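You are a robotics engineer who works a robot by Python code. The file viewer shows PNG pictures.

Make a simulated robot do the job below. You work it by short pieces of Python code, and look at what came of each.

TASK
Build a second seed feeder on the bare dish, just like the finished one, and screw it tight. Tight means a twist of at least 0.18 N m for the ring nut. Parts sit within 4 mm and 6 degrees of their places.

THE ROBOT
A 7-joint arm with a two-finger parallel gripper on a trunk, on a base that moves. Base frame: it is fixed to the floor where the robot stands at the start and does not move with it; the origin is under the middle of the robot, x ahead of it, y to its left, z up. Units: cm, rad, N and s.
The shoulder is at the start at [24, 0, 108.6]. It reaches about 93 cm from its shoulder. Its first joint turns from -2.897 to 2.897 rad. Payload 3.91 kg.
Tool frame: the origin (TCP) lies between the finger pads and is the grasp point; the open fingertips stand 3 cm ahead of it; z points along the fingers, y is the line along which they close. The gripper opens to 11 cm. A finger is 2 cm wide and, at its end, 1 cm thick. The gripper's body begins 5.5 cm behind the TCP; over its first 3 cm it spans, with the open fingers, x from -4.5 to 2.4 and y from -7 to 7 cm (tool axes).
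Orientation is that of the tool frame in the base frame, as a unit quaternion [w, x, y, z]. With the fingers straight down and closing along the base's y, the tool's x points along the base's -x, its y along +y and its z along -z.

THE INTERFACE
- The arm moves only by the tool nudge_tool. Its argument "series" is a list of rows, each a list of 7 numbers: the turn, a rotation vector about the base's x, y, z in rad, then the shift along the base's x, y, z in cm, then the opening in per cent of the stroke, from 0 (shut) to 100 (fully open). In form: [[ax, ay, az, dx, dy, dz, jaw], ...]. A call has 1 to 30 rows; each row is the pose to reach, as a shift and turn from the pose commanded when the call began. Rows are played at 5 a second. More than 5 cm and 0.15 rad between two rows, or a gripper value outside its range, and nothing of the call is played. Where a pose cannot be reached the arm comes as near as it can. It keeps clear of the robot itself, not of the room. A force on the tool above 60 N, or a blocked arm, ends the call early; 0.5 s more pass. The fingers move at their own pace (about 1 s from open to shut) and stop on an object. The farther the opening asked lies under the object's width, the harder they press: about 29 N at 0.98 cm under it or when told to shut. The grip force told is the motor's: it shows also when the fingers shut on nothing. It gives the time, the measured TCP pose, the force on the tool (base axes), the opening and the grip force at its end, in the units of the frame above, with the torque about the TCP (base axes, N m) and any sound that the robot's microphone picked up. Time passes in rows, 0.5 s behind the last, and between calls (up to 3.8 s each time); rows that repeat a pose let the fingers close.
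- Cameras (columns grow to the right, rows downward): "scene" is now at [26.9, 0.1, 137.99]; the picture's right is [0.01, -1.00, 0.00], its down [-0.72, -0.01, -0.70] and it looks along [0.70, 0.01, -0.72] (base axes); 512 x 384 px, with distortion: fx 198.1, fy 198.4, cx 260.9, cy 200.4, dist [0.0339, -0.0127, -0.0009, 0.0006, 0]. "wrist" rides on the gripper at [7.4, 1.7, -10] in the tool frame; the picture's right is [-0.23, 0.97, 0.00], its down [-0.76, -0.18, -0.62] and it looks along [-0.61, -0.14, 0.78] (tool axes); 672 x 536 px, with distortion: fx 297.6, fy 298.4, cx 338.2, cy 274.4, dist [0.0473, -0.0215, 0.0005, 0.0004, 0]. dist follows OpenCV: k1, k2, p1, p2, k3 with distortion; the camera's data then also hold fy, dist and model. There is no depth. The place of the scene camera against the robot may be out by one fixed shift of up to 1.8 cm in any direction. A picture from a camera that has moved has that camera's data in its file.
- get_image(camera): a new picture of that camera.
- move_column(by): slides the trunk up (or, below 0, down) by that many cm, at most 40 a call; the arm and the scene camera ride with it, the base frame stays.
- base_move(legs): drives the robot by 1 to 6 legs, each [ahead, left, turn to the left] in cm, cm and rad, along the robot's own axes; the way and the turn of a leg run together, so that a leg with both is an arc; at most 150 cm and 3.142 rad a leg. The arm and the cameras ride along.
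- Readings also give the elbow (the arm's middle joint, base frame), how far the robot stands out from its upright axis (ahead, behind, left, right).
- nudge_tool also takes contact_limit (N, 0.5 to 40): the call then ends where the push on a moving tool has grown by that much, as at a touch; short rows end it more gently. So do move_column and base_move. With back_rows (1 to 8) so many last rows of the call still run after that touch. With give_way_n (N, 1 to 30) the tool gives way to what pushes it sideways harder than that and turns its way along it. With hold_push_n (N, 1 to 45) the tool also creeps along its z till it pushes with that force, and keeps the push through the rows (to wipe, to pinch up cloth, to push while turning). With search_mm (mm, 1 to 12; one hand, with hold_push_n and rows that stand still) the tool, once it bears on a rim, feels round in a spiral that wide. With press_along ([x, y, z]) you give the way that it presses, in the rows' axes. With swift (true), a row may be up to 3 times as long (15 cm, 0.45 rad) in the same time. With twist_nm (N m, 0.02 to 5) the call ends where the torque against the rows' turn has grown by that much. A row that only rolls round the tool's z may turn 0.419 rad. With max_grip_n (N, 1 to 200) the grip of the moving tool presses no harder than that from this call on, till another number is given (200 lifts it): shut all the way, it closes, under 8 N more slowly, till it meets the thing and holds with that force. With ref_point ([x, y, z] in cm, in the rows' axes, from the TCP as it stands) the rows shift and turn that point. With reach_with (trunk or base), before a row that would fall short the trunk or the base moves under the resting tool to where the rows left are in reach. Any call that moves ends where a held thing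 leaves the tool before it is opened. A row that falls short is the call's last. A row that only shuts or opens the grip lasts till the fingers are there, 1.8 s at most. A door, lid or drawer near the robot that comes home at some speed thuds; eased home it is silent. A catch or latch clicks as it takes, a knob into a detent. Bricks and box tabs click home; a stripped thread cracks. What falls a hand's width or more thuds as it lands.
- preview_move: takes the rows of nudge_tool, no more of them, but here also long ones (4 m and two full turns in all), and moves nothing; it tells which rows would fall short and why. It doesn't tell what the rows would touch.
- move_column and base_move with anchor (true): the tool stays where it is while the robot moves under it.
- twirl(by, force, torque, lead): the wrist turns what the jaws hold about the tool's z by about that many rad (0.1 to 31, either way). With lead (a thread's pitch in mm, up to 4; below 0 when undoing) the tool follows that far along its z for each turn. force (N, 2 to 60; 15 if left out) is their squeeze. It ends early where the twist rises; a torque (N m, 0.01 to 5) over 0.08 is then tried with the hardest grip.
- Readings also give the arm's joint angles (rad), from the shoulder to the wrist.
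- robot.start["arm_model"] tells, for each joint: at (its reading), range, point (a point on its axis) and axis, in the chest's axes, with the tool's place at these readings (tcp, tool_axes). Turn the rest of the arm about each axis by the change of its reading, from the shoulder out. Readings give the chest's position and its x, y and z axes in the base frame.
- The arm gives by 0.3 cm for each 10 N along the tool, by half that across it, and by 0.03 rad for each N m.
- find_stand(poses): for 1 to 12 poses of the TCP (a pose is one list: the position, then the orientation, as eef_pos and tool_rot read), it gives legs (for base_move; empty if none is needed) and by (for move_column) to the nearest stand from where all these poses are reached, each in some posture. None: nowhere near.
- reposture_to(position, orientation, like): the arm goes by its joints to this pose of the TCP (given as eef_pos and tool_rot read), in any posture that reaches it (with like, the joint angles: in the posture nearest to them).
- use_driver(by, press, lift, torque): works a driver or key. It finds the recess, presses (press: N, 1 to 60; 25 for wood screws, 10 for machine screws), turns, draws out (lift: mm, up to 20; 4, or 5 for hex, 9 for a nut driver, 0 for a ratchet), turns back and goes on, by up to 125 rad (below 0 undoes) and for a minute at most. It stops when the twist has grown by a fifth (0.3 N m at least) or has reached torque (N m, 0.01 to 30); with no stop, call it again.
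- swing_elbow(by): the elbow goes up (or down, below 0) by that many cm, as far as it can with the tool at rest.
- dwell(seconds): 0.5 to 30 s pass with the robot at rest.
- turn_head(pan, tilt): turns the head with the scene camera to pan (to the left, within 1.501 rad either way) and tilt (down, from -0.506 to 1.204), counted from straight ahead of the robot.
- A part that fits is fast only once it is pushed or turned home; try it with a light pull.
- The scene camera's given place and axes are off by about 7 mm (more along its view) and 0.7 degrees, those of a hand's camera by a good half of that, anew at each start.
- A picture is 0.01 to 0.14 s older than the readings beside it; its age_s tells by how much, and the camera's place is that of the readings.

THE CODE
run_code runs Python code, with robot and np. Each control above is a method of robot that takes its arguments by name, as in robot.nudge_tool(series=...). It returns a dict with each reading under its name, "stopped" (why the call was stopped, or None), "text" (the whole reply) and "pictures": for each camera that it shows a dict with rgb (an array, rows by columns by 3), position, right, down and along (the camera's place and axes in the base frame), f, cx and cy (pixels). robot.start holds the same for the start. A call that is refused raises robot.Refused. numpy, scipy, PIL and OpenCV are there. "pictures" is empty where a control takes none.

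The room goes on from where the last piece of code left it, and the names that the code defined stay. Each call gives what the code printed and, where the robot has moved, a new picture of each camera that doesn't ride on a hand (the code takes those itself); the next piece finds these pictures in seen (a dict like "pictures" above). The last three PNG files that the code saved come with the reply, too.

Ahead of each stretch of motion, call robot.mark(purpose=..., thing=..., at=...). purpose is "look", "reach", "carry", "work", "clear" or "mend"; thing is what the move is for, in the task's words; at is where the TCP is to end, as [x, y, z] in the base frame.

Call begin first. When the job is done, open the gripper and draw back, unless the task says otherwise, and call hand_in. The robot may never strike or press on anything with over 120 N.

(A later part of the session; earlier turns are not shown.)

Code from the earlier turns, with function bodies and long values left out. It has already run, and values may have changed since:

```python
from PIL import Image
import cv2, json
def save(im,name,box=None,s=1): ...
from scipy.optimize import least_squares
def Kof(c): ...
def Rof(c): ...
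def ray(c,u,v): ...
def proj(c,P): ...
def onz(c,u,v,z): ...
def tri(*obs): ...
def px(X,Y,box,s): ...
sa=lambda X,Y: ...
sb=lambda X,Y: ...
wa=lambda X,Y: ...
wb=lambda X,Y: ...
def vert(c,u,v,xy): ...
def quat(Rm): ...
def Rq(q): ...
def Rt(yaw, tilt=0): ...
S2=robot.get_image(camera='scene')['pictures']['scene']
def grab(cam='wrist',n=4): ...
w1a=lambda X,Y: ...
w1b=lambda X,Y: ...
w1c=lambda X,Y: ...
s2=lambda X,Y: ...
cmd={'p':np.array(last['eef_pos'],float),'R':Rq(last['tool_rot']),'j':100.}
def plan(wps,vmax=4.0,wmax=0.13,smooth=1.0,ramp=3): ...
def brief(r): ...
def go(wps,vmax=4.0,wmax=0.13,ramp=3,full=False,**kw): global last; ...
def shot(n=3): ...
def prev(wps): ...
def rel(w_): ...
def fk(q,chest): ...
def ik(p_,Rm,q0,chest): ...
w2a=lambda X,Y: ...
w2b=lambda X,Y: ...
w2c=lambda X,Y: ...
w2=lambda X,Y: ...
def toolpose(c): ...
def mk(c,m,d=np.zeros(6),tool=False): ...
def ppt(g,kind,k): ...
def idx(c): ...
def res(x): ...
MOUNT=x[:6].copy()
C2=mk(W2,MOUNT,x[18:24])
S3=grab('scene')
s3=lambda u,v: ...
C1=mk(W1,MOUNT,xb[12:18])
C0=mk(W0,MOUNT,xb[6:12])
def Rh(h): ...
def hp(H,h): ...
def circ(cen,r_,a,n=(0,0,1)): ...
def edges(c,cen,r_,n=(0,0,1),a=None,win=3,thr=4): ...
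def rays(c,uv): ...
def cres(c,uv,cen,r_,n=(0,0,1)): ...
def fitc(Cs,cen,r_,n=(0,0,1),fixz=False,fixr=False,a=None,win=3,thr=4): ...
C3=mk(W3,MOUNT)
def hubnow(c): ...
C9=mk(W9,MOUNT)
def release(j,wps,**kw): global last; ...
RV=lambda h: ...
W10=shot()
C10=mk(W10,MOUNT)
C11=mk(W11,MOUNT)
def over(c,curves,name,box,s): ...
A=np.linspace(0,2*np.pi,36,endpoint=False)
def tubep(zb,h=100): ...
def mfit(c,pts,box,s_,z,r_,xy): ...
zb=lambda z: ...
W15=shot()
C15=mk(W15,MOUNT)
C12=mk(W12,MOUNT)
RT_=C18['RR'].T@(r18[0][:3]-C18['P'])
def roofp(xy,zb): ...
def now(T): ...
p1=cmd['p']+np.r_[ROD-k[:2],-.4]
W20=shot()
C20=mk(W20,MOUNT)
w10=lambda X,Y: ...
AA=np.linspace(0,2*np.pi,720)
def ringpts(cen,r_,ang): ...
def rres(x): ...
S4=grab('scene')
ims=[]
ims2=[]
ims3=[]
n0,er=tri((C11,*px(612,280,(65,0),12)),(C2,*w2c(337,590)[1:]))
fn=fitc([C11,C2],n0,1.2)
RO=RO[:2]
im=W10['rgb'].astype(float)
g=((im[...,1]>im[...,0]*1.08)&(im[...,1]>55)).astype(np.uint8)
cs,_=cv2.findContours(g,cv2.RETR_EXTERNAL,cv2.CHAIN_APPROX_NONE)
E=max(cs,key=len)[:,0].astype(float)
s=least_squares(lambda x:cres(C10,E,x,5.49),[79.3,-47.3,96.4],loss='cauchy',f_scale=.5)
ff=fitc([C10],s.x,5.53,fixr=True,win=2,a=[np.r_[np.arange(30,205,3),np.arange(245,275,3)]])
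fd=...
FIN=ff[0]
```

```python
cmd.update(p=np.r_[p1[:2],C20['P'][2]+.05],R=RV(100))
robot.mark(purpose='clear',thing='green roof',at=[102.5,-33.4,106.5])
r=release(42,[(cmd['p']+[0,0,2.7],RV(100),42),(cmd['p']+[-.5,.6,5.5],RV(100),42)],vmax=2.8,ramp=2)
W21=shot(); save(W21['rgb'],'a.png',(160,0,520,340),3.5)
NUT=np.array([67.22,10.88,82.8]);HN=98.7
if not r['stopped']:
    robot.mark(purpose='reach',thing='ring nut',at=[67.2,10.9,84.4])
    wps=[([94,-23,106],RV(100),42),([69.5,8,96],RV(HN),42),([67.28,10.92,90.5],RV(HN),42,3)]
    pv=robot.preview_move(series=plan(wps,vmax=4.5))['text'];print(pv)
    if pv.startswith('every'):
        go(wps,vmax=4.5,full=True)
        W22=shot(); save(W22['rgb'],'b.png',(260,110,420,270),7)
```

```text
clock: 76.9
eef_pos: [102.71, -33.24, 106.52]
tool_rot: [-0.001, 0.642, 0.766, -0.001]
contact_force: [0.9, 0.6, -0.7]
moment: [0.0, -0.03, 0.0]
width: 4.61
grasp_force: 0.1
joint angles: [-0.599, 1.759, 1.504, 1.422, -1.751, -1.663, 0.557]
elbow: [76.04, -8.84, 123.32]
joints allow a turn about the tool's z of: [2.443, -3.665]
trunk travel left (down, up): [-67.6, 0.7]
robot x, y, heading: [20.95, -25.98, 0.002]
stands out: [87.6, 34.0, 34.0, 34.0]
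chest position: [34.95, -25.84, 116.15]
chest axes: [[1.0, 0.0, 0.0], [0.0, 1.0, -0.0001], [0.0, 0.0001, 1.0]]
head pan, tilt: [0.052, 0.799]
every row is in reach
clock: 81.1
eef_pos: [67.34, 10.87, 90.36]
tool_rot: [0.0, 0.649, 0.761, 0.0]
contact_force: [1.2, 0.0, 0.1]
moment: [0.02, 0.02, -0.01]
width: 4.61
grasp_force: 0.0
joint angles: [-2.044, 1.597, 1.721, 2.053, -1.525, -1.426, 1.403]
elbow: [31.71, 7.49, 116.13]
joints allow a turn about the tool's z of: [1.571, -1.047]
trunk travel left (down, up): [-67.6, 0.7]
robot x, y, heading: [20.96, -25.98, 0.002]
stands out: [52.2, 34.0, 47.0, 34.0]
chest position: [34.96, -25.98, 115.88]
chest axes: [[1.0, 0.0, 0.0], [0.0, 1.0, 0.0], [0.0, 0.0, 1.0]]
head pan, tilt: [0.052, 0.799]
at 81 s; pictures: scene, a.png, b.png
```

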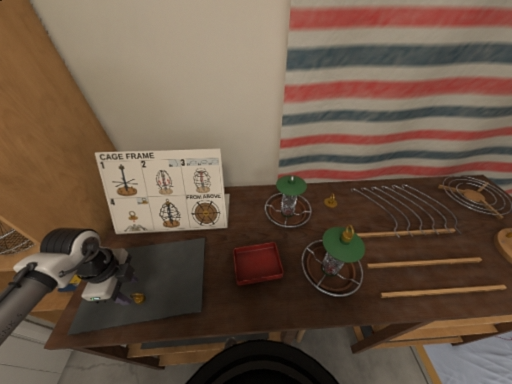

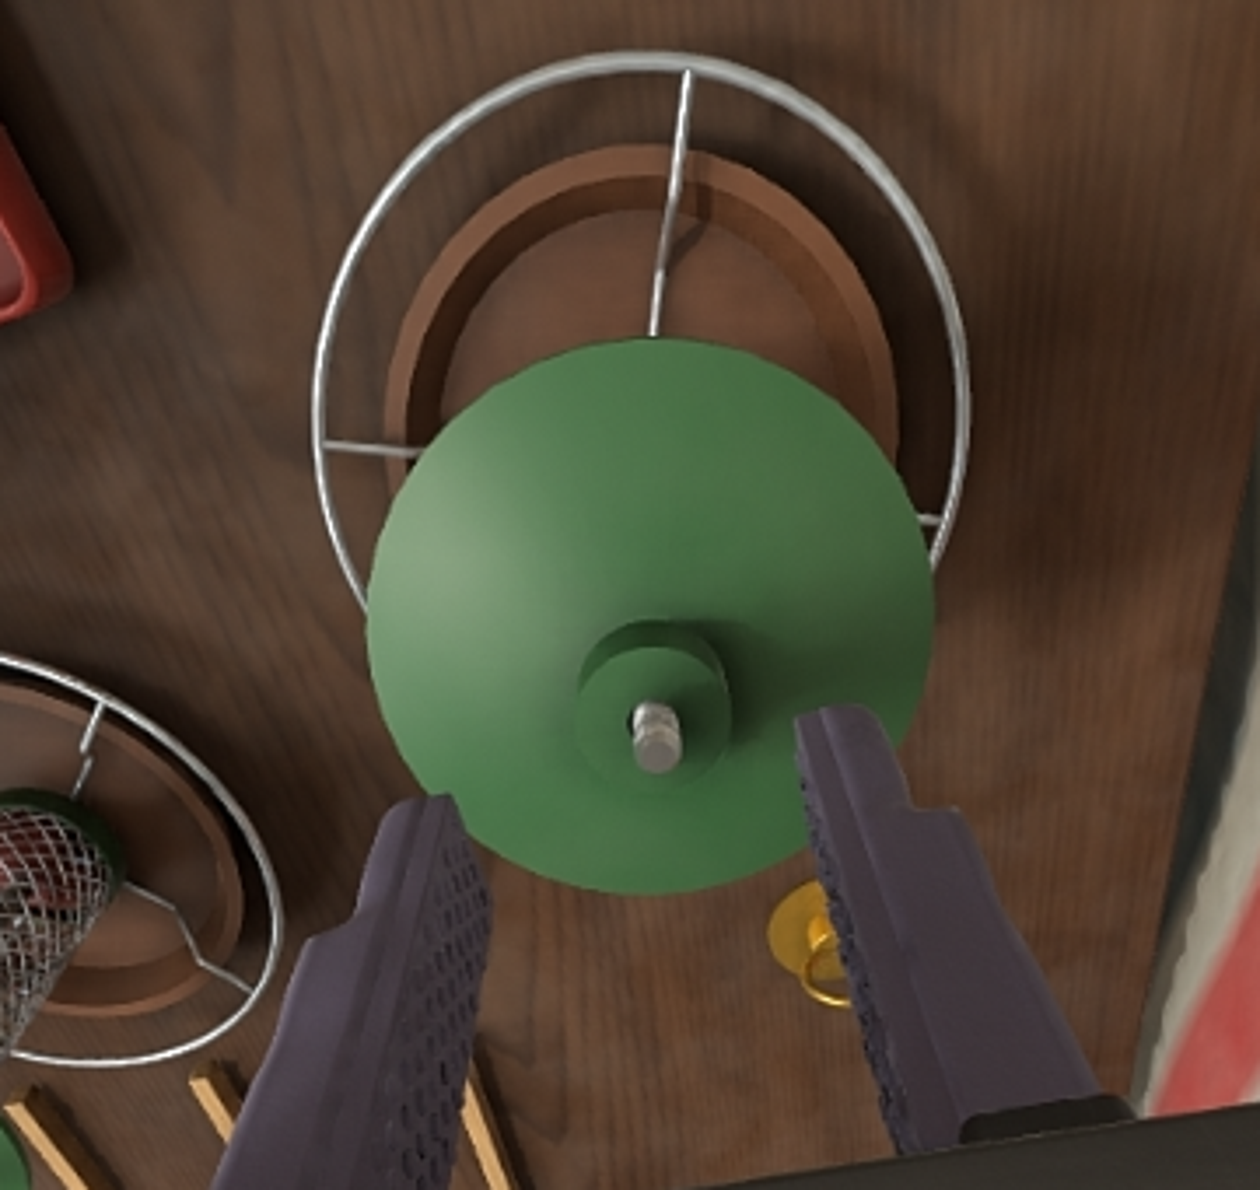

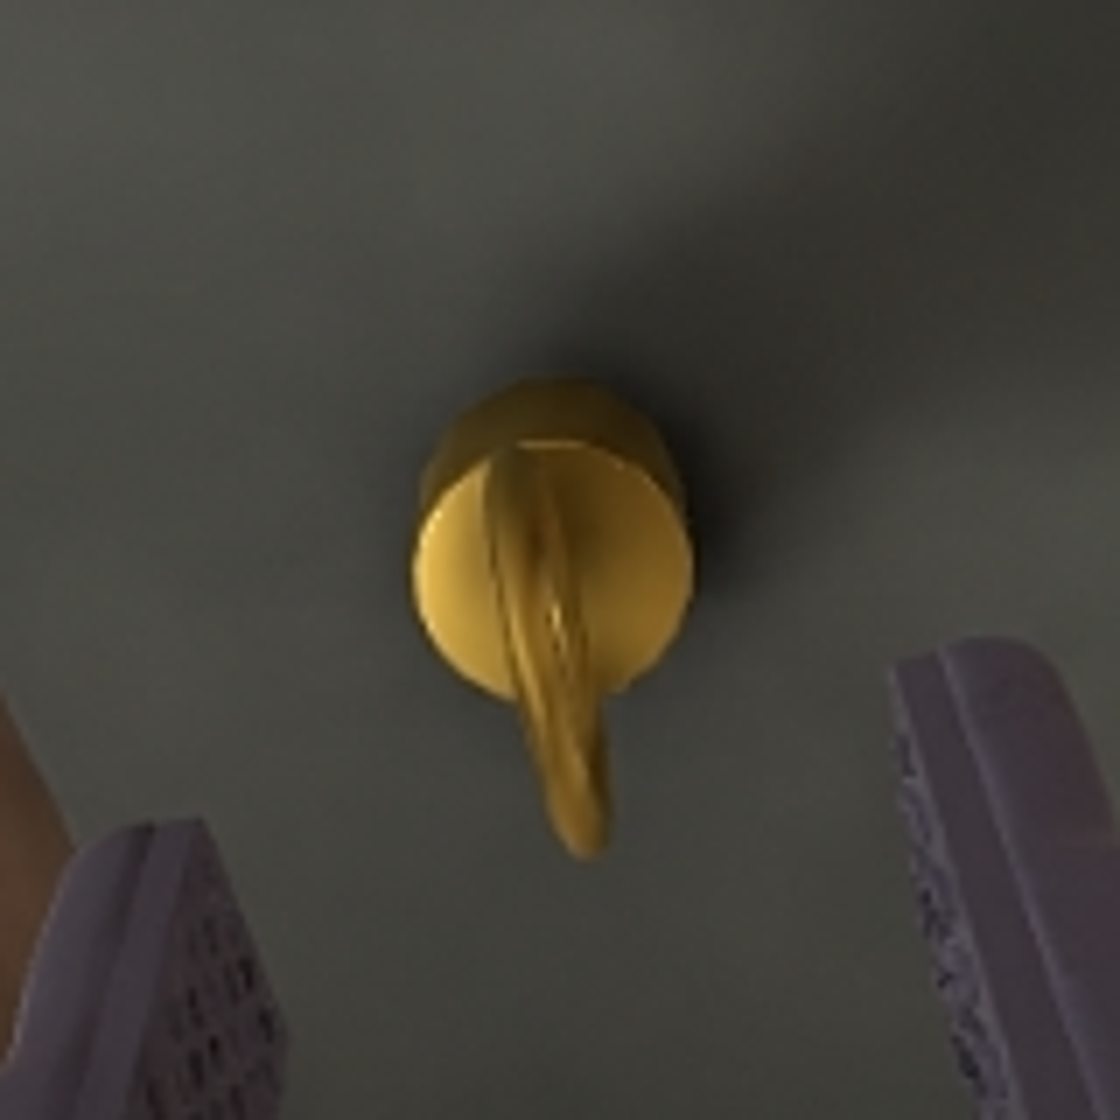

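```python
C21=mk(W21,MOUNT);C22=mk(W22,MOUNT)
AN=np.r_[np.arange(-55,80,3),np.arange(130,255,3)]
print(fitc([C22,C11,C2],NUT,1.2,a=[AN,np.arange(0,360,4),np.arange(0,360,4)],win=2))
f22=fitc([C22],NUT,1.2,a=[AN],fixz=True,win=2);print(f22)
print('nut bottom',vert(C22,*px(555,374,(260,110),7),f22[0][:2]+[0,1.2]))
print('roof',fitc([C21],[103,-34,96.45],5.53,fixz=True),'dish',fitc([C21],[103,-34,82.61],7.57,fixz=True,fixr=True,a=[np.arange(0,180,3)]),'tip',onz(C21,*px(658,753,(160,0),3.5),100.3))
print(C22['P'],cmd['p']-C22['P'])
NUT=f22[0][:3]
r=go([(np.r_[NUT[:2]+[.0,.05],84.4+.11],RV(HN),36)],vmax=1.5,ramp=3)
W23=shot();C23=mk(W23,MOUNT)
f23=fitc([C23],NUT,1.2,a=[AN],fixz=True,win=3);print(f23,C23['RR'].T@(f23[0][:3]-C23['P']))
over(C23,[circ(f23[0][:3],1.2,A),circ(f23[0][:3]-[0,0,1.95],1.2,A[1:18])],'a.png',(270,190,420,340),7)
```

```text
(array([67.195, 10.925, 82.67 ,  1.21 ]), np.float64(0.5), [85, 76, 84])
(array([67.222, 11.042, 82.8  ,  1.203]), np.float64(0.18), [87])
nut bottom [67.335 12.235 81.16 ]
roof (array([102.978, -34.001,  96.45 ,   5.506]), np.float64(0.12), [84]) dish (array([103.011, -33.903,  82.61 ,   7.57 ]), np.float64(0.09), [60]) tip [103.044 -33.913 100.3  ]
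[67.326 10.95  90.404] [-0.046 -0.03   0.096]
stop: None | t 82.7 pos [67.16, 11.08, 84.42] rot [0.001, 0.648, 0.761, -0.002] F [0.2, 0.0, 0.4] M [0.0, -0.01, -0.01] w 4.01 g 0.2
(array([67.185, 11.07 , 82.8  ,  1.182]), np.float64(0.26), [86]) [0.011 0.    1.554]
at 83 s; pictures: scene, a.png
```

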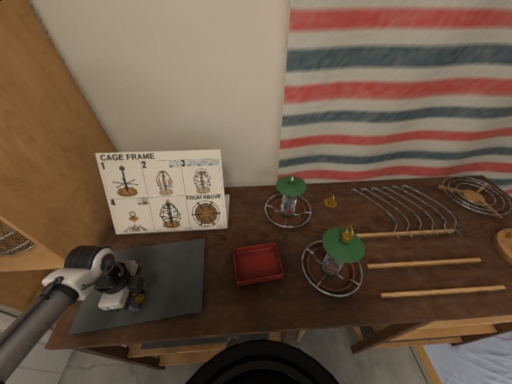

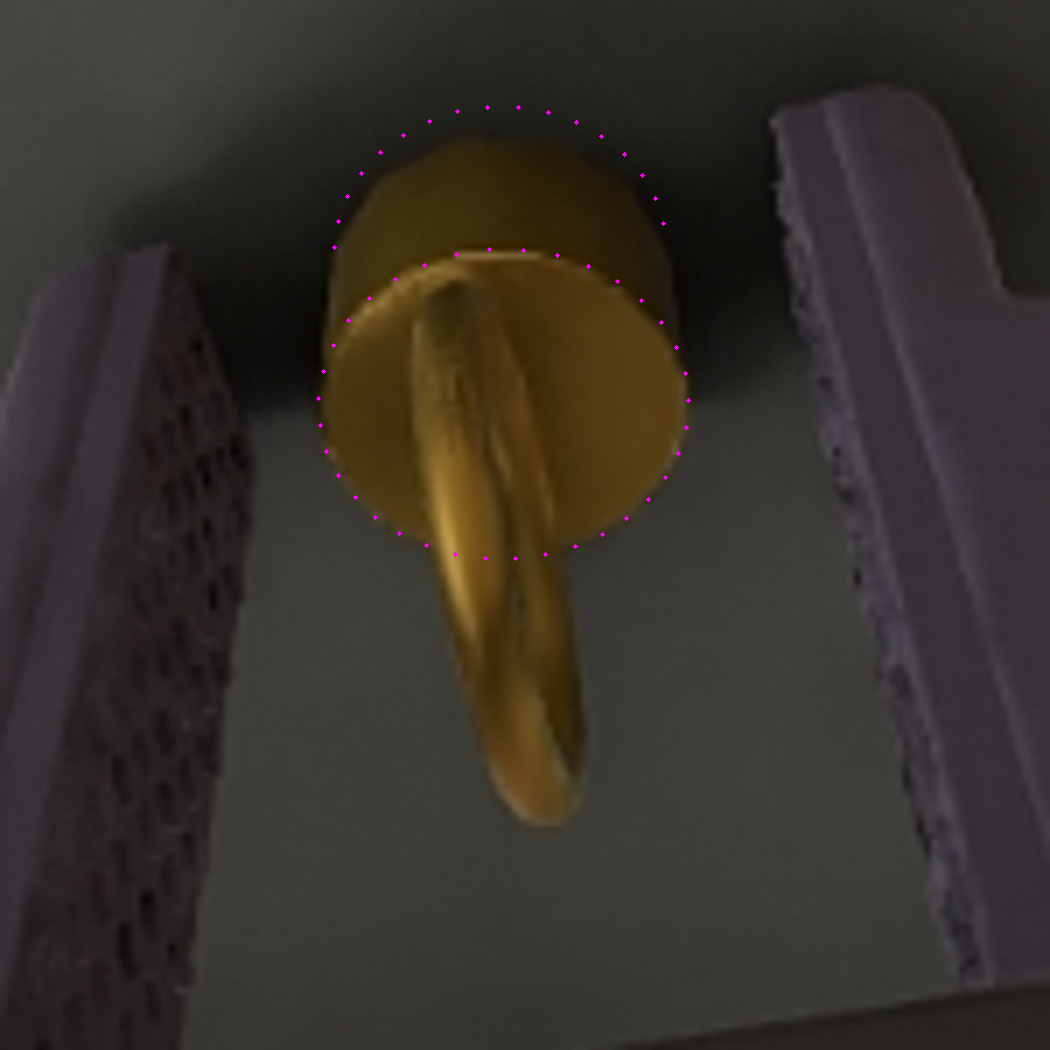

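```python
b23,f=mfit(C23,[(500,139),(385,178),(600,165)],(270,190),7,80.85,1.2,NUT[:2]);print(b23,f,C23['RR'].T@(b23-C23['P']))
for z in (82.4,82.5,82.6):
    q=fitc([C23],np.r_[b23[:2],z],1.2,a=[AN],fixz=True,win=3);print(z,q,C23['RR'].T@(q[0][:3]-C23['P']))
print(fitc([C22,C23,C11,C12],np.r_[b23[:2],82.5],1.2,a=[AN,AN,np.arange(0,360,4),np.arange(0,360,4)],win=3))
print(C23['P'],cmd['p']-C23['P'])
```

```text
[67.167 10.842 80.85 ] [-0.235  0.141  0.163] [-0.204 -0.05   3.505]
82.4 (array([67.171, 10.801, 82.4  ,  1.225]), np.float64(0.27), [86]) [-0.25  -0.055  1.955]
82.5 (array([67.174, 10.868, 82.5  ,  1.214]), np.float64(0.26), [86]) [-0.185 -0.041  1.855]
82.6 (array([67.178, 10.935, 82.6  ,  1.203]), np.float64(0.26), [86]) [-0.12  -0.027  1.755]
(array([67.185, 10.905, 82.551,  1.212]), np.float64(0.52), [87, 86, 78, 49])
[67.189 11.064 84.354] [0.034 0.028 0.156]
at 83 s; pictures: none, as the robot has not moved
```

```python
last=robot.nudge_tool(series=[[0,0,0,0,-.1,0,32],[0,0,0,0,-.2,0,28],[0,0,0,0,-.2,0,0],[0,0,0,0,-.2,0,0]],max_grip_n=16);cmd['p']=cmd['p']+[0,-.2,0];cmd['j']=0;brief(last)
W24=shot();C24=mk(W24,MOUNT)
f24=fitc([C24],[67.175,10.87,82.5],1.2,a=[np.r_[np.arange(-55,-10,3),np.arange(30,80,3),np.arange(130,170,3),np.arange(215,255,3)]],fixz=True,fixr=True,win=3);NT=C24['RR'].T@(f24[0][:3]-C24['P']);print(f24,NT)
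over(C24,[circ(f24[0][:3],1.2,A),circ(f24[0][:3]-[0,0,1.65],1.2,A[1:18])],'a.png',(270,190,420,340),7)
```

```text
stop: None | t 84.3 pos [67.22, 10.9, 84.54] rot [-0.001, 0.65, 0.76, -0.001] F [0.6, 0.1, 0.9] M [0.02, 0.0, -0.02] w 2.45 g 14.6
(array([67.214, 10.941, 82.5  ,  1.2  ]), np.float64(0.4), [57]) [ 0.014 -0.011  1.953]
at 84 s; pictures: scene, a.png
```

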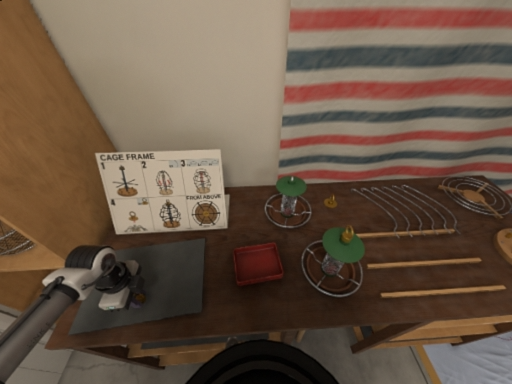

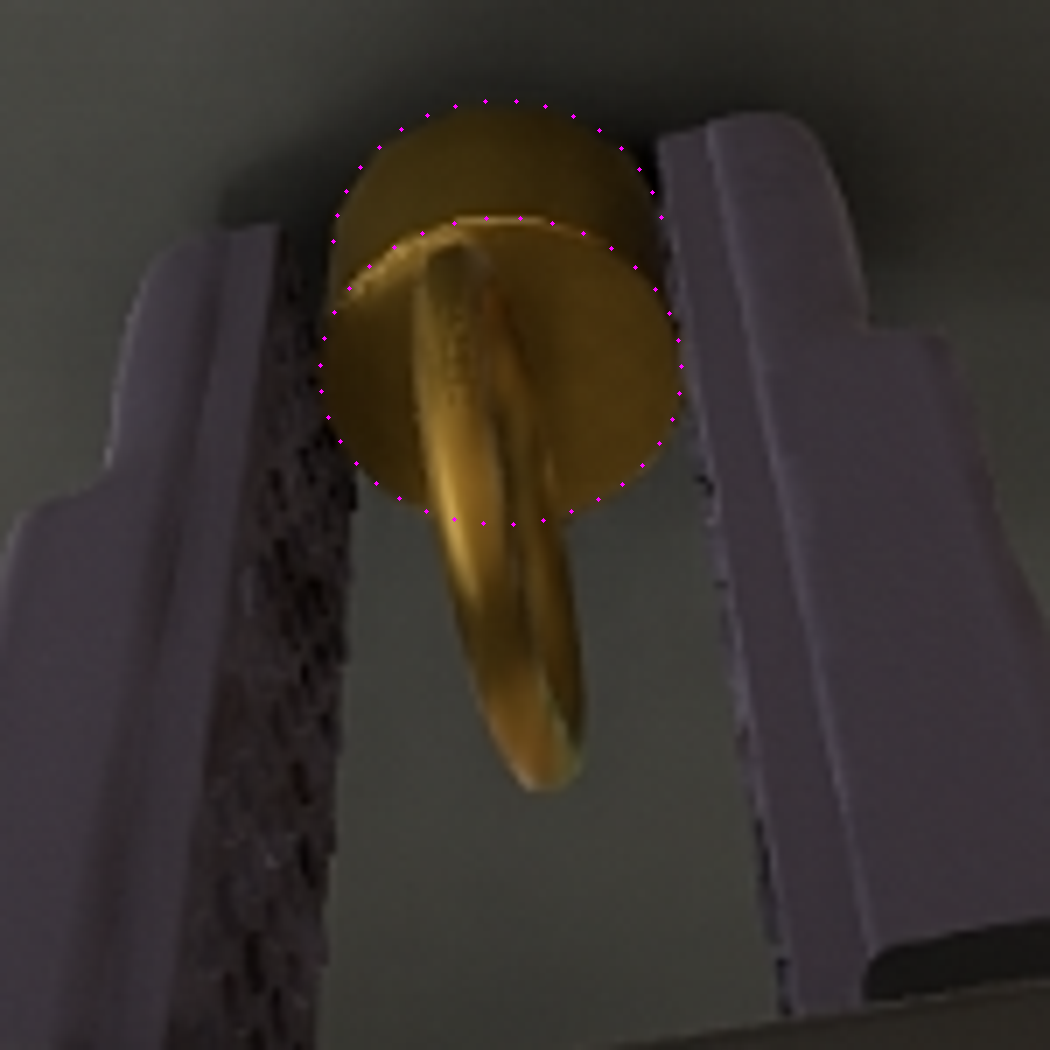

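```python
ROD=np.array([103.02,-33.98]);H0=274
wps=[(cmd['p']+[0,0,6],RV(HN+3),0,3),([79,-6,100],RV(HN+60),0),([100,-30,109],RV(H0-12),0),(np.r_[ROD+[0,.03],107.7],RV(H0),0,3)]
rows=plan(wps,vmax=4,wmax=.145,ramp=3);print(len(rows))
pv=robot.preview_move(series=rows)['text'];print(pv)
if pv.startswith('every'):
    robot.mark(purpose='carry',thing='ring nut onto the rod',at=[103.0,-34.0,103.4])
    go(wps,vmax=4,wmax=.145,ramp=3,full=True)
    W25=shot();C25=mk(W25,MOUNT);save(W25['rgb'],'a.png',(180,0,520,330),3.5)
    over(C25,[np.array([np.r_[ROD,100.3]])],'b.png',(305,160,380,225),14)
    print(C25['P'],cmd['p']-C25['P'],C25['RR'][:,2])
```

```text
26
every row is in reach
clock: 89.9
eef_pos: [103.05, -34.04, 107.59]
tool_rot: [0.001, 0.733, -0.68, -0.002]
contact_force: [0.1, 0.3, -1.1]
moment: [0.02, -0.01, 0.01]
width: 2.45
grasp_force: 14.2
joint angles: [-0.569, 1.911, 1.662, 1.384, -1.923, -1.553, -2.44]
elbow: [75.62, -10.65, 127.82]
joints allow a turn about the tool's z of: [5.411, -0.698]
trunk travel left (down, up): [-67.6, 0.7]
robot x, y, heading: [20.96, -25.98, 0.002]
stands out: [87.9, 34.0, 34.0, 34.0]
chest position: [34.96, -26.02, 115.99]
chest axes: [[1.0, 0.0, -0.0003], [0.0, 1.0, 0.0001], [0.0003, -0.0001, 1.0]]
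head pan, tilt: [0.052, 0.799]
[102.988 -33.964 107.589] [0.032 0.014 0.111] [-0.006  0.001 -1.   ]
at 90 s; pictures: scene, a.png, b.png
```

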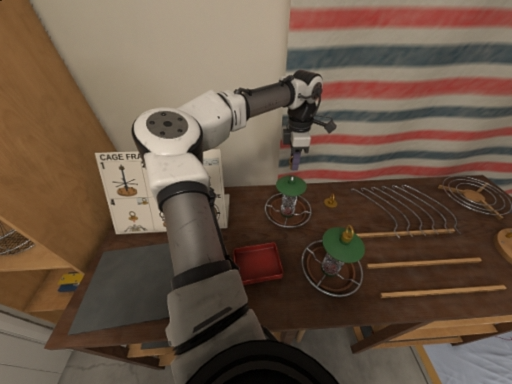

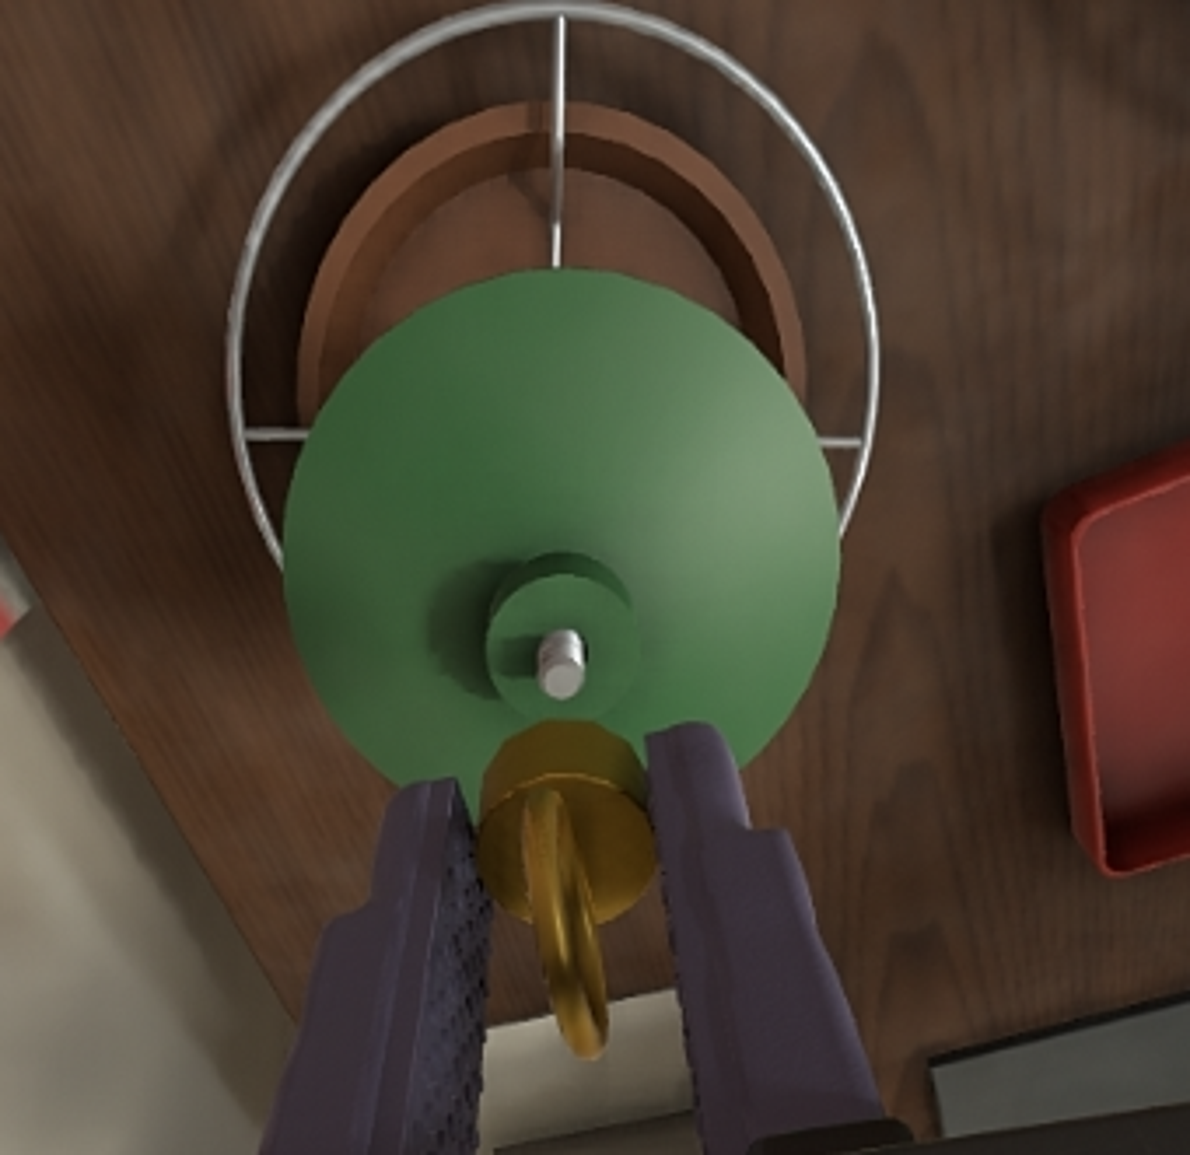

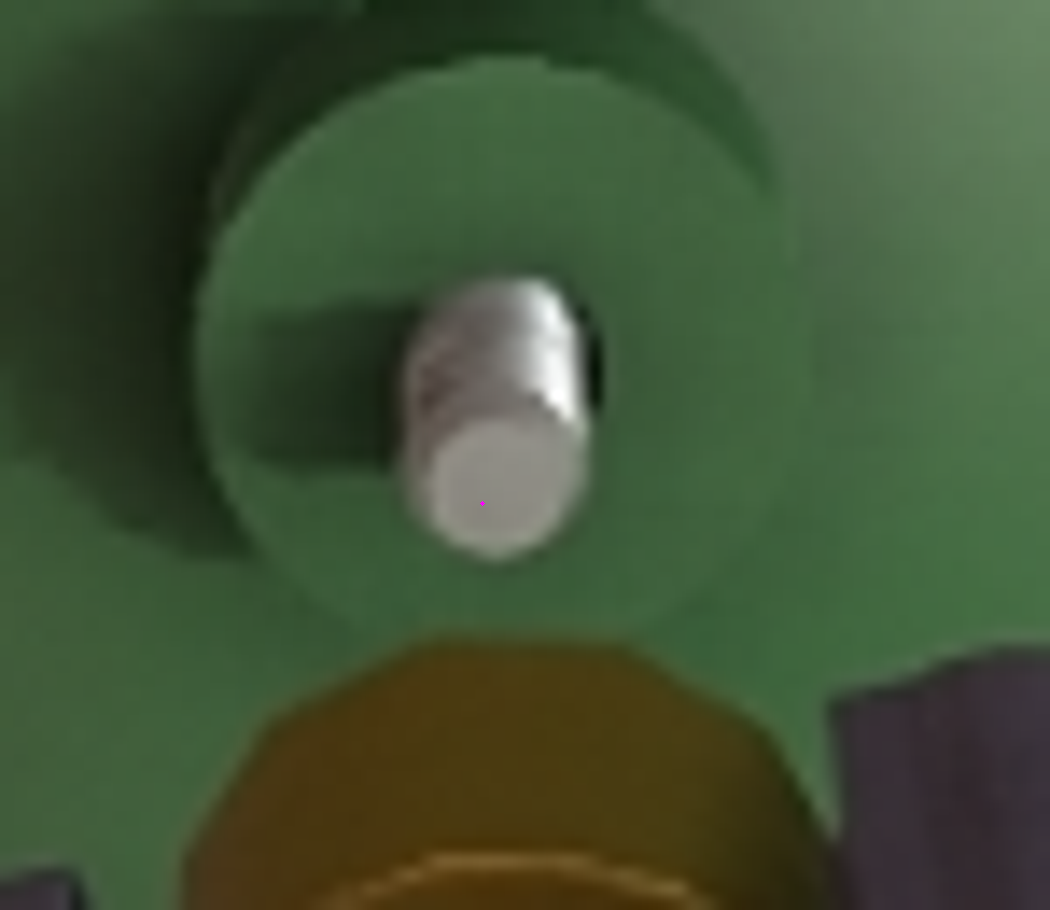

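```python
t25=px(497,487,(305,160),14)
tp_,er=tri((C25,*t25),(C21,*px(658,753,(160,0),3.5)));print(tp_,er)
NB=NT+[0,0,1.65]
k=C25['P']+C25['RR']@NB;print(k)
p1=cmd['p']+np.r_[tp_[:2]-k[:2],tp_[2]+.6-k[2]]
r=go([(p1,RV(H0),0,.5),(p1+[0,0,-1.7],RV(H0),0,.12)],ramp=2,contact_limit=3)
W26=shot();C26=mk(W26,MOUNT);print('nut bottom',C26['P']+C26['RR']@NB);save(W26['rgb'],'a.png',(260,160,430,330),6)
```

```text
[103.    -33.983 100.159] [0.05, 0.05]
[102.979 -33.975 103.986]
clock: 93.4
eef_pos: [102.95, -34.07, 103.77]
tool_rot: [0.001, 0.732, -0.681, -0.001]
contact_force: [0.2, -0.6, -1.1]
moment: [0.0, 0.01, 0.02]
width: 2.45
grasp_force: 13.8
joint angles: [-0.574, 1.855, 1.688, 1.417, -1.873, -1.506, -2.459]
elbow: [76.2, -10.03, 125.87]
joints allow a turn about the tool's z of: [5.411, -0.698]
trunk travel left (down, up): [-67.5, 0.7]
robot x, y, heading: [20.96, -25.98, 0.002]
stands out: [87.8, 34.0, 34.0, 34.0]
chest position: [34.94, -26.01, 115.99]
chest axes: [[1.0, 0.0, 0.0], [0.0, 1.0, 0.0001], [0.0, -0.0001, 1.0]]
head pan, tilt: [0.052, 0.799]
stopped in row 15: the force on the tool changed by as much as was asked; the commanded pose now lies on the row's line, as far along as the tool got
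nut bottom [102.958 -33.985 100.182]
at 93 s; pictures: scene, a.png
```

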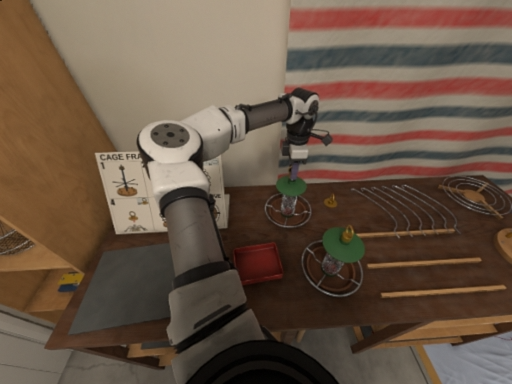

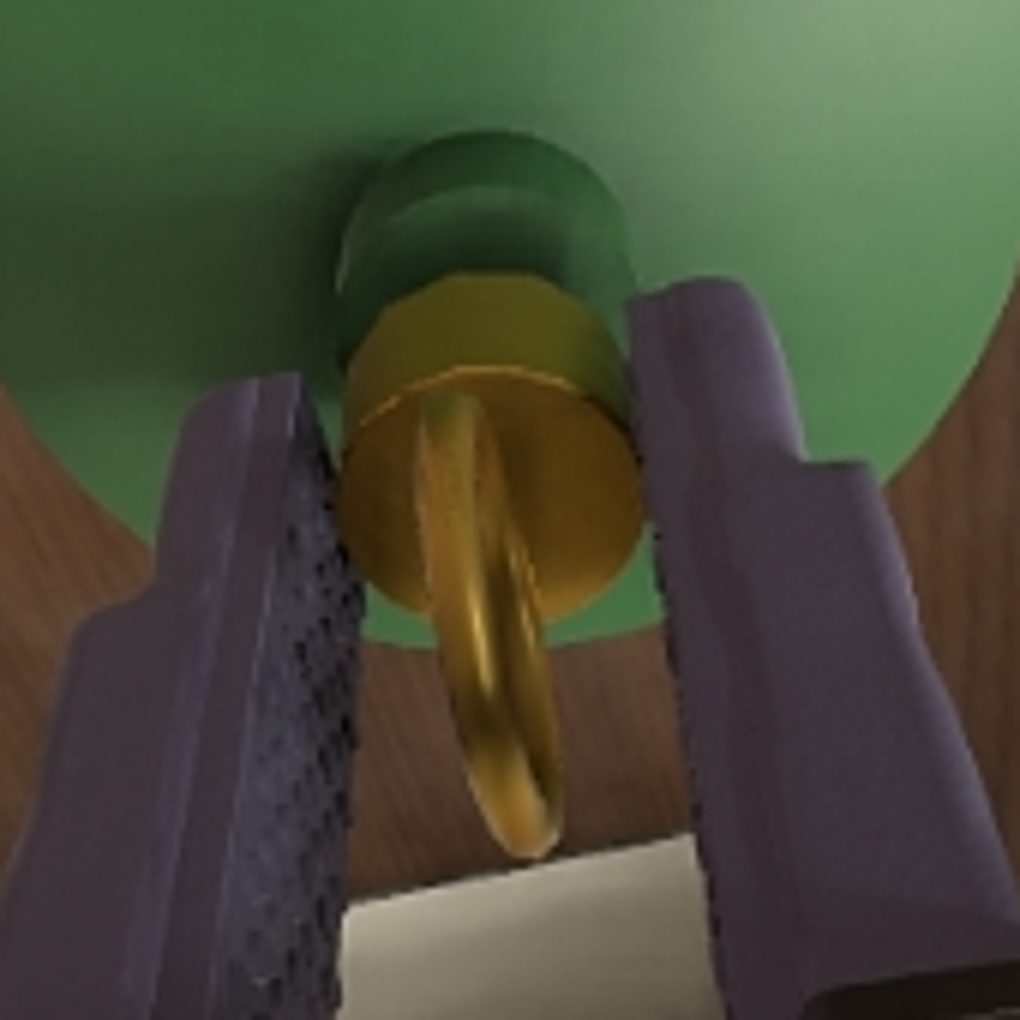

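```python
def arc(h,a,b,st=3): return np.arange(h+a,h+b,st)
def check(c,h,name=None):
    C=mk(c,MOUNT)
    fr=fitc([C],[103,-34,96.42],5.52,fixz=True,fixr=True,a=[arc(h,-110,115)],win=5)
    fr2=fitc([C],fr[0][:3],5.52,fixr=True,a=[arc(h,-110,115)],win=2)
    fd=fitc([C],[103,-34,82.61],7.57,fixz=True,fixr=True,a=[arc(h,-65,85)],win=3)
    print('TCP',C['P'],'axis',C['RR'][:,2],'roof',fr[0][:2],fr[1],'in tool',C['RR'].T@(fr[0][:3]-C['P']),'free z',C['RR'].T@(fr2[0][:3]-C['P']),'dish',fd[0][:2],fd[1])
    return C
check(W25,H0);check(W26,H0);check(W21,100);check(W20,100)
kk,f=mfit(C26,[(485,130),(380,175),(590,175),(338,280)],(260,160),6,97.75,1.4,ROD);print('knob',kk,f)
nn,f=mfit(C26,[(490,368),(342,490),(643,495),(400,598),(590,596)],(260,160),6,C26['P'][2]-NT[2],1.2,ROD);print('nut',nn,f,C26['RR'].T@(nn-C26['P']))
```

```text
TCP [102.988 -33.964 107.589] axis [-0.006  0.001 -1.   ] roof [102.901 -33.981] 0.14 in tool [ 0.023  0.025 11.17 ] free z [ 0.023  0.024 11.18 ] dish [102.952 -34.134] 0.08
TCP [102.956 -33.968 103.785] axis [-0.003 -0.001 -1.   ] roof [102.925 -33.937] 0.11 in tool [-0.038  0.007  7.365] free z [-0.037  0.007  7.351] dish [102.991 -34.092] 0.08
TCP [102.675 -33.201 106.48 ] axis [-0.002  0.    -1.   ] roof [102.982 -34.022] 0.1 in tool [-0.866  0.176 10.059] free z [-0.865  0.176 10.049] dish [103.012 -33.905] 0.09
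TCP [103.095 -33.973 100.973] axis [-0.002  0.001 -1.   ] roof [103.067 -34.062] 0.41 in tool [-0.087 -0.034  4.553] free z [-0.082 -0.03   4.463] dish [103.039 -33.981] 0.09
knob [102.957 -33.933  97.75 ] [ 0.322 -0.204 -0.252 -0.036]
nut [102.931 -33.994 101.832] [-0.67  -0.609 -0.871 -0.769 -0.361] [0.023 0.021 1.953]
at 93 s; pictures: none, as the robot has not moved
```

```python
robot.mark(purpose='work',thing='ring nut',at=[103.0,-34.0,102.6])
def turnrows(a,j,step=.41,a0=0,d=(0,0,0)):
    n=int(np.ceil(abs(a)/step));return [[0,0,float(a0+a*(i+1)/n),*[float(x) for x in d],j] for i in range(n)]
last=r=robot.nudge_tool(series=[[0,0,0,0,0,0,0]]*3+turnrows(-5.25,0,.3),hold_push_n=4,twist_nm=.15)
print(r['text'])
def head(): 
    x=Rq(last['tool_rot'])[:,0];return np.degrees(np.arctan2(x[1],x[0]))
W27=shot();C27=check(W27,head());save(W27['rgb'],'a.png',(180,0,520,330),3.5)
```

```text
clock: 98.1
eef_pos: [102.98, -34.07, 103.03]
tool_rot: [0.001, 0.973, -0.232, 0.001]
contact_force: [0.2, -2.5, 2.7]
moment: [-0.02, 0.0, 0.01]
width: 2.45
grasp_force: 13.6
joint angles: [-0.564, 1.56, 1.361, 1.426, -1.531, -1.773, 2.752]
elbow: [77.11, -9.49, 116.42]
joints allow a turn about the tool's z of: [0.175, -5.76]
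trunk travel left (down, up): [-67.5, 0.7]
robot x, y, heading: [20.95, -25.98, 0.002]
stands out: [90.4, 34.0, 34.0, 34.0]
chest position: [34.93, -26.02, 115.99]
chest axes: [[1.0, 0.0, 0.0001], [0.0, 1.0, 0.0002], [-0.0001, -0.0002, 1.0]]
head pan, tilt: [0.052, 0.799]
TCP [102.989 -34.027 103.088] axis [ 0.002 -0.002 -1.   ] roof [102.875 -33.954] 0.21 in tool [-0.156 -0.021  6.667] free z [-0.155 -0.021  6.663] dish [103.012 -34.013] 0.08
at 98 s; pictures: scene, a.png
```

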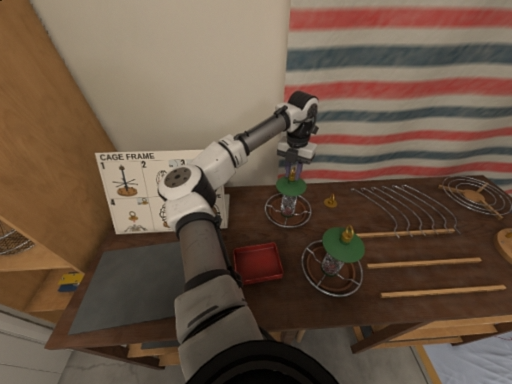

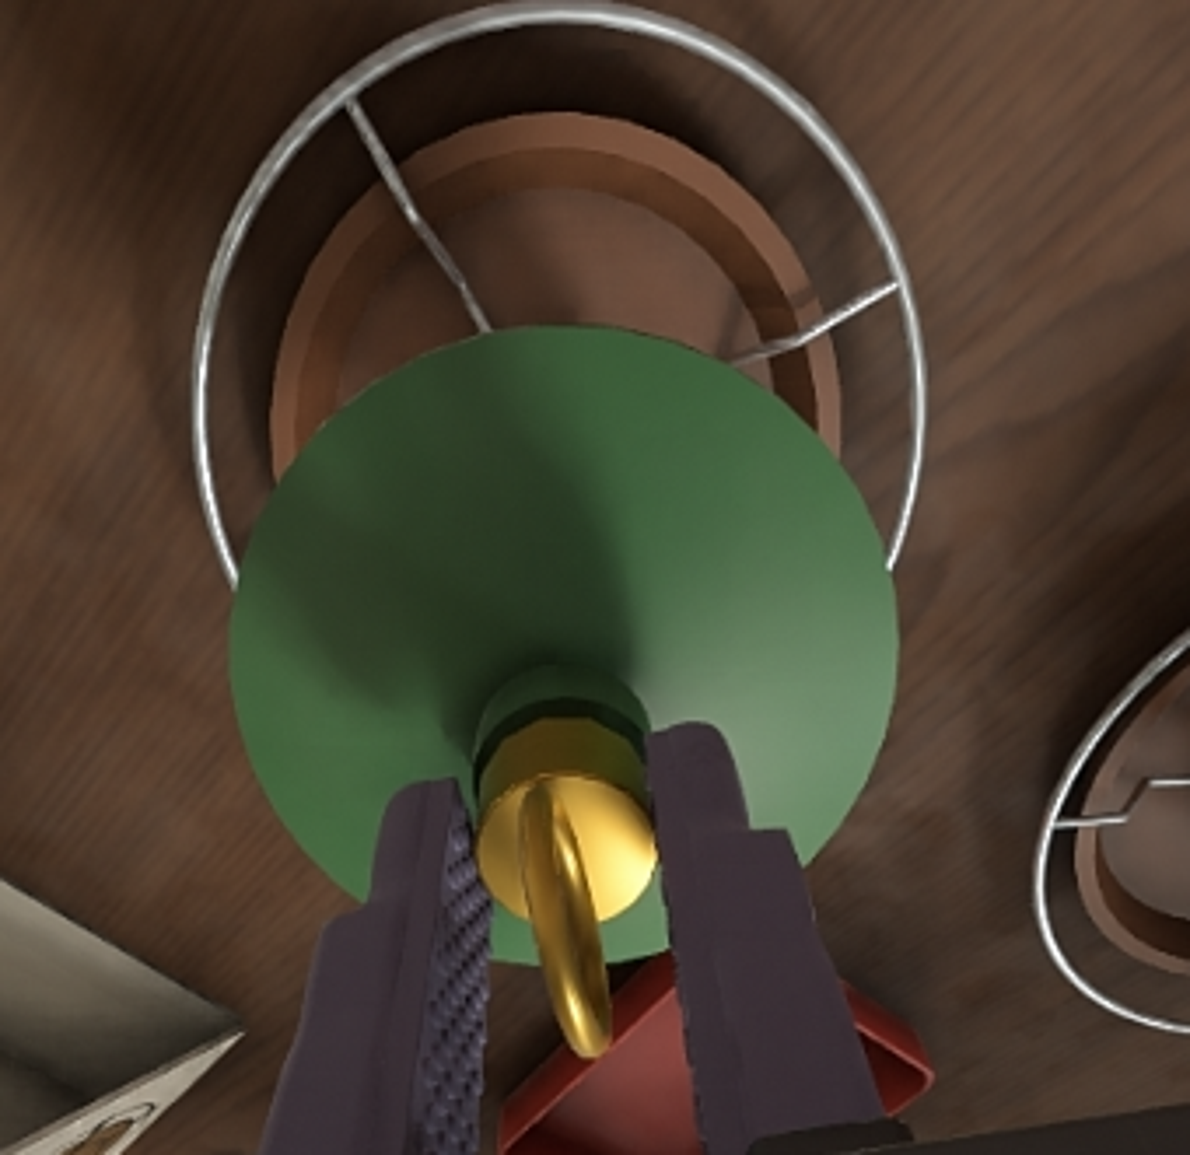

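```python
def regrip(a,d=(0,0,.1),grip=14):
    global last
    rows=[[0,0,0,*d,0],[0,0,0,*d,41]]+turnrows(a,41,d=d)+[[0,0,a,*d,41],[0,0,a,*d,0]]
    last=r=robot.nudge_tool(series=rows,max_grip_n=grip)
    print(r['text']) if (r['stopped'] or 'sound' in r['text']) else brief(r)
    return r
def stroke(a,step=.35,tw=.12,push=3.5):
    global last
    last=r=robot.nudge_tool(series=turnrows(-a,0,step),hold_push_n=push,twist_nm=tw)
    print(r['text']) if (r['stopped'] or 'sound' in r['text']) else brief(r)
    return r
def tile(cs,name,box=(285,175,400,315),s=4):
    save(np.hstack([np.array(Image.fromarray(c['rgb']).crop(box).resize(((box[2]-box[0])*s,(box[3]-box[1])*s),Image.BICUBIC)) for c in cs]),name)
r=regrip(3.665,d=(0,-.03,.1))
Wa=shot();check(Wa,head())
if not r['stopped'] and r['width']<2.6:
    stroke(3.665)
    Wb=shot();check(Wb,head());tile([W27,Wa,Wb],'a.png')
print(last['text'])
```

```text
stop: None | t 102.9 pos [102.93, -34.09, 103.07] rot [0.001, -0.028, 1.0, 0.001] F [-0.2, -1.3, 0.7] M [0.02, -0.03, -0.01] w 2.44 g 14.3
TCP [103.017 -34.004 103.056] axis [ 0.002  0.002 -1.   ] roof [103.011 -34.003] 0.14 in tool [ 0.019 -0.014  6.636] free z [ 0.021 -0.013  6.603] dish [102.953 -34.023] 0.08
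stop: None | t 105.6 pos [102.95, -34.02, 102.96] rot [0.001, 0.973, -0.231, 0.001] F [1.3, -2.7, 2.7] M [-0.02, -0.01, 0.02] w 2.43 g 14.1
TCP [102.916 -33.998 103.002] axis [ 0.003 -0.004 -1.   ] roof [102.847 -33.944] 0.31 in tool [-0.116 -0.034  6.581] free z [-0.113 -0.03   6.519] dish [102.99 -34.01] 0.08
clock: 105.6
eef_pos: [102.95, -34.02, 102.96]
tool_rot: [0.001, 0.973, -0.231, 0.001]
contact_force: [1.3, -2.7, 2.7]
moment: [-0.02, -0.01, 0.02]
width: 2.43
grasp_force: 14.1
joint angles: [-0.557, 1.52, 1.316, 1.429, -1.484, -1.81, 2.751]
elbow: [77.11, -9.79, 114.95]
joints allow a turn about the tool's z of: [0.175, -5.76]
trunk travel left (down, up): [-67.5, 0.7]
robot x, y, heading: [20.96, -25.98, 0.002]
stands out: [90.3, 34.0, 34.0, 34.0]
chest position: [34.93, -26.03, 116.0]
chest axes: [[1.0, -0.0001, 0.0001], [0.0001, 1.0, 0.0002], [-0.0001, -0.0002, 1.0]]
head pan, tilt: [0.052, 0.799]
at 106 s; pictures: scene, a.png
```

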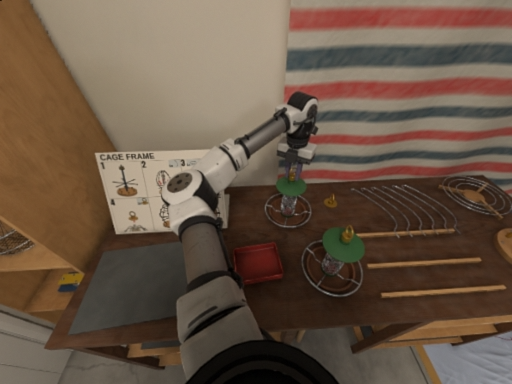

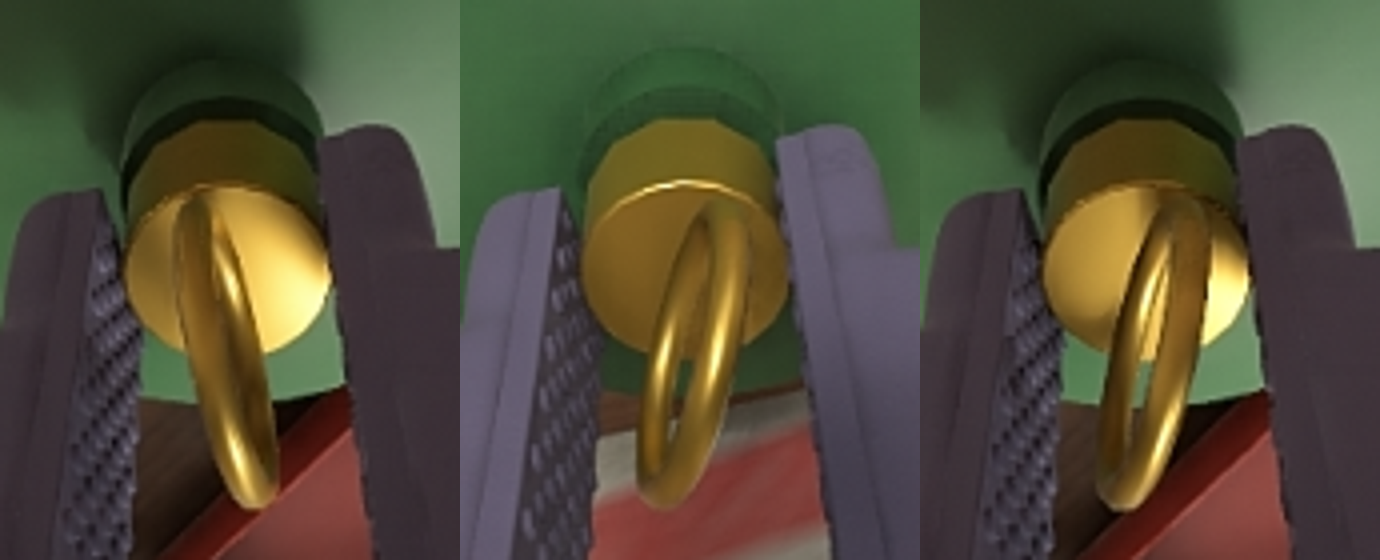

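```python
pics=[Wb]
for a in (5.236,4.189,5.236):
    r=regrip(a,d=(0.01,-.01,.1))
    if r['stopped'] or r['width']>2.6: break
    r=stroke(a)
    c=shot();check(c,head());pics.append(c)
    if r['stopped'] or abs(r['moment'][2])>.08: break
tile(pics,'a.png',s=3)
print(last['text'])
```

```text
stop: None | t 110.9 pos [102.96, -34.0, 102.94] rot [-0.001, 0.728, -0.686, -0.001] F [0.6, -0.7, -0.2] M [0.01, 0.02, -0.02] w 2.43 g 14.3
stop: None | t 114.4 pos [102.93, -33.99, 102.83] rot [0.0, 0.973, -0.231, -0.001] F [-3.0, -0.4, 3.8] M [-0.02, 0.04, 0.01] w 2.43 g 14.0
TCP [102.977 -33.999 102.85 ] axis [-0.002  0.    -1.   ] roof [102.934 -33.962] 0.23 in tool [-0.045 -0.017  6.43 ] free z [-0.044 -0.015  6.389] dish [103.071 -34.043] 0.07
stop: None | t 119.1 pos [103.02, -34.15, 102.71] rot [0.001, -0.289, 0.957, 0.001] F [-1.1, 0.1, 0.2] M [-0.06, 0.05, 0.02] w 2.44 g 12.4
stop: None | t 122.0 pos [103.02, -33.97, 102.61] rot [0.001, 0.972, -0.233, 0.0] F [0.3, -0.4, 4.7] M [0.02, -0.01, 0.05] w 2.44 g 12.9
TCP [103.017 -33.967 102.695] axis [-0.001 -0.001 -1.   ] roof [102.952 -33.919] 0.3 in tool [-0.078 -0.024  6.275] free z [-0.076 -0.021  6.239] dish [103.085 -33.997] 0.08
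stop: None | t 127.2 pos [103.04, -33.98, 102.56] rot [0.0, 0.727, -0.686, 0.0] F [0.3, 0.4, 0.3] M [0.0, 0.0, -0.05] w 2.44 g 13.2
stop: None | t 130.7 pos [103.09, -34.09, 102.45] rot [0.001, 0.973, -0.232, 0.001] F [-0.3, 0.5, 3.2] M [0.01, 0.08, 0.0] w 2.43 g 13.9
TCP [103.056 -34.069 102.499] axis [ 0.001 -0.003 -1.   ] roof [102.988 -34.024] 0.24 in tool [-0.097 -0.021  6.079] free z [-0.099 -0.023  6.09 ] dish [103.142 -34.095] 0.09
clock: 130.7
eef_pos: [103.09, -34.09, 102.45]
tool_rot: [0.001, 0.973, -0.232, 0.001]
contact_force: [-0.3, 0.5, 3.2]
moment: [0.01, 0.08, 0.0]
width: 2.43
grasp_force: 13.9
joint angles: [-0.553, 1.491, 1.309, 1.431, -1.452, -1.817, 2.759]
elbow: [77.26, -9.84, 114.76]
joints allow a turn about the tool's z of: [0.175, -5.76]
trunk travel left (down, up): [-68.0, 0.2]
robot x, y, heading: [20.96, -25.98, 0.002]
stands out: [90.4, 34.0, 34.0, 34.0]
chest position: [34.92, -25.97, 116.62]
chest axes: [[1.0, 0.0, 0.0003], [0.0, 1.0, 0.0], [-0.0003, 0.0, 1.0]]
head pan, tilt: [0.052, 0.799]
at 131 s; pictures: scene, a.png
```

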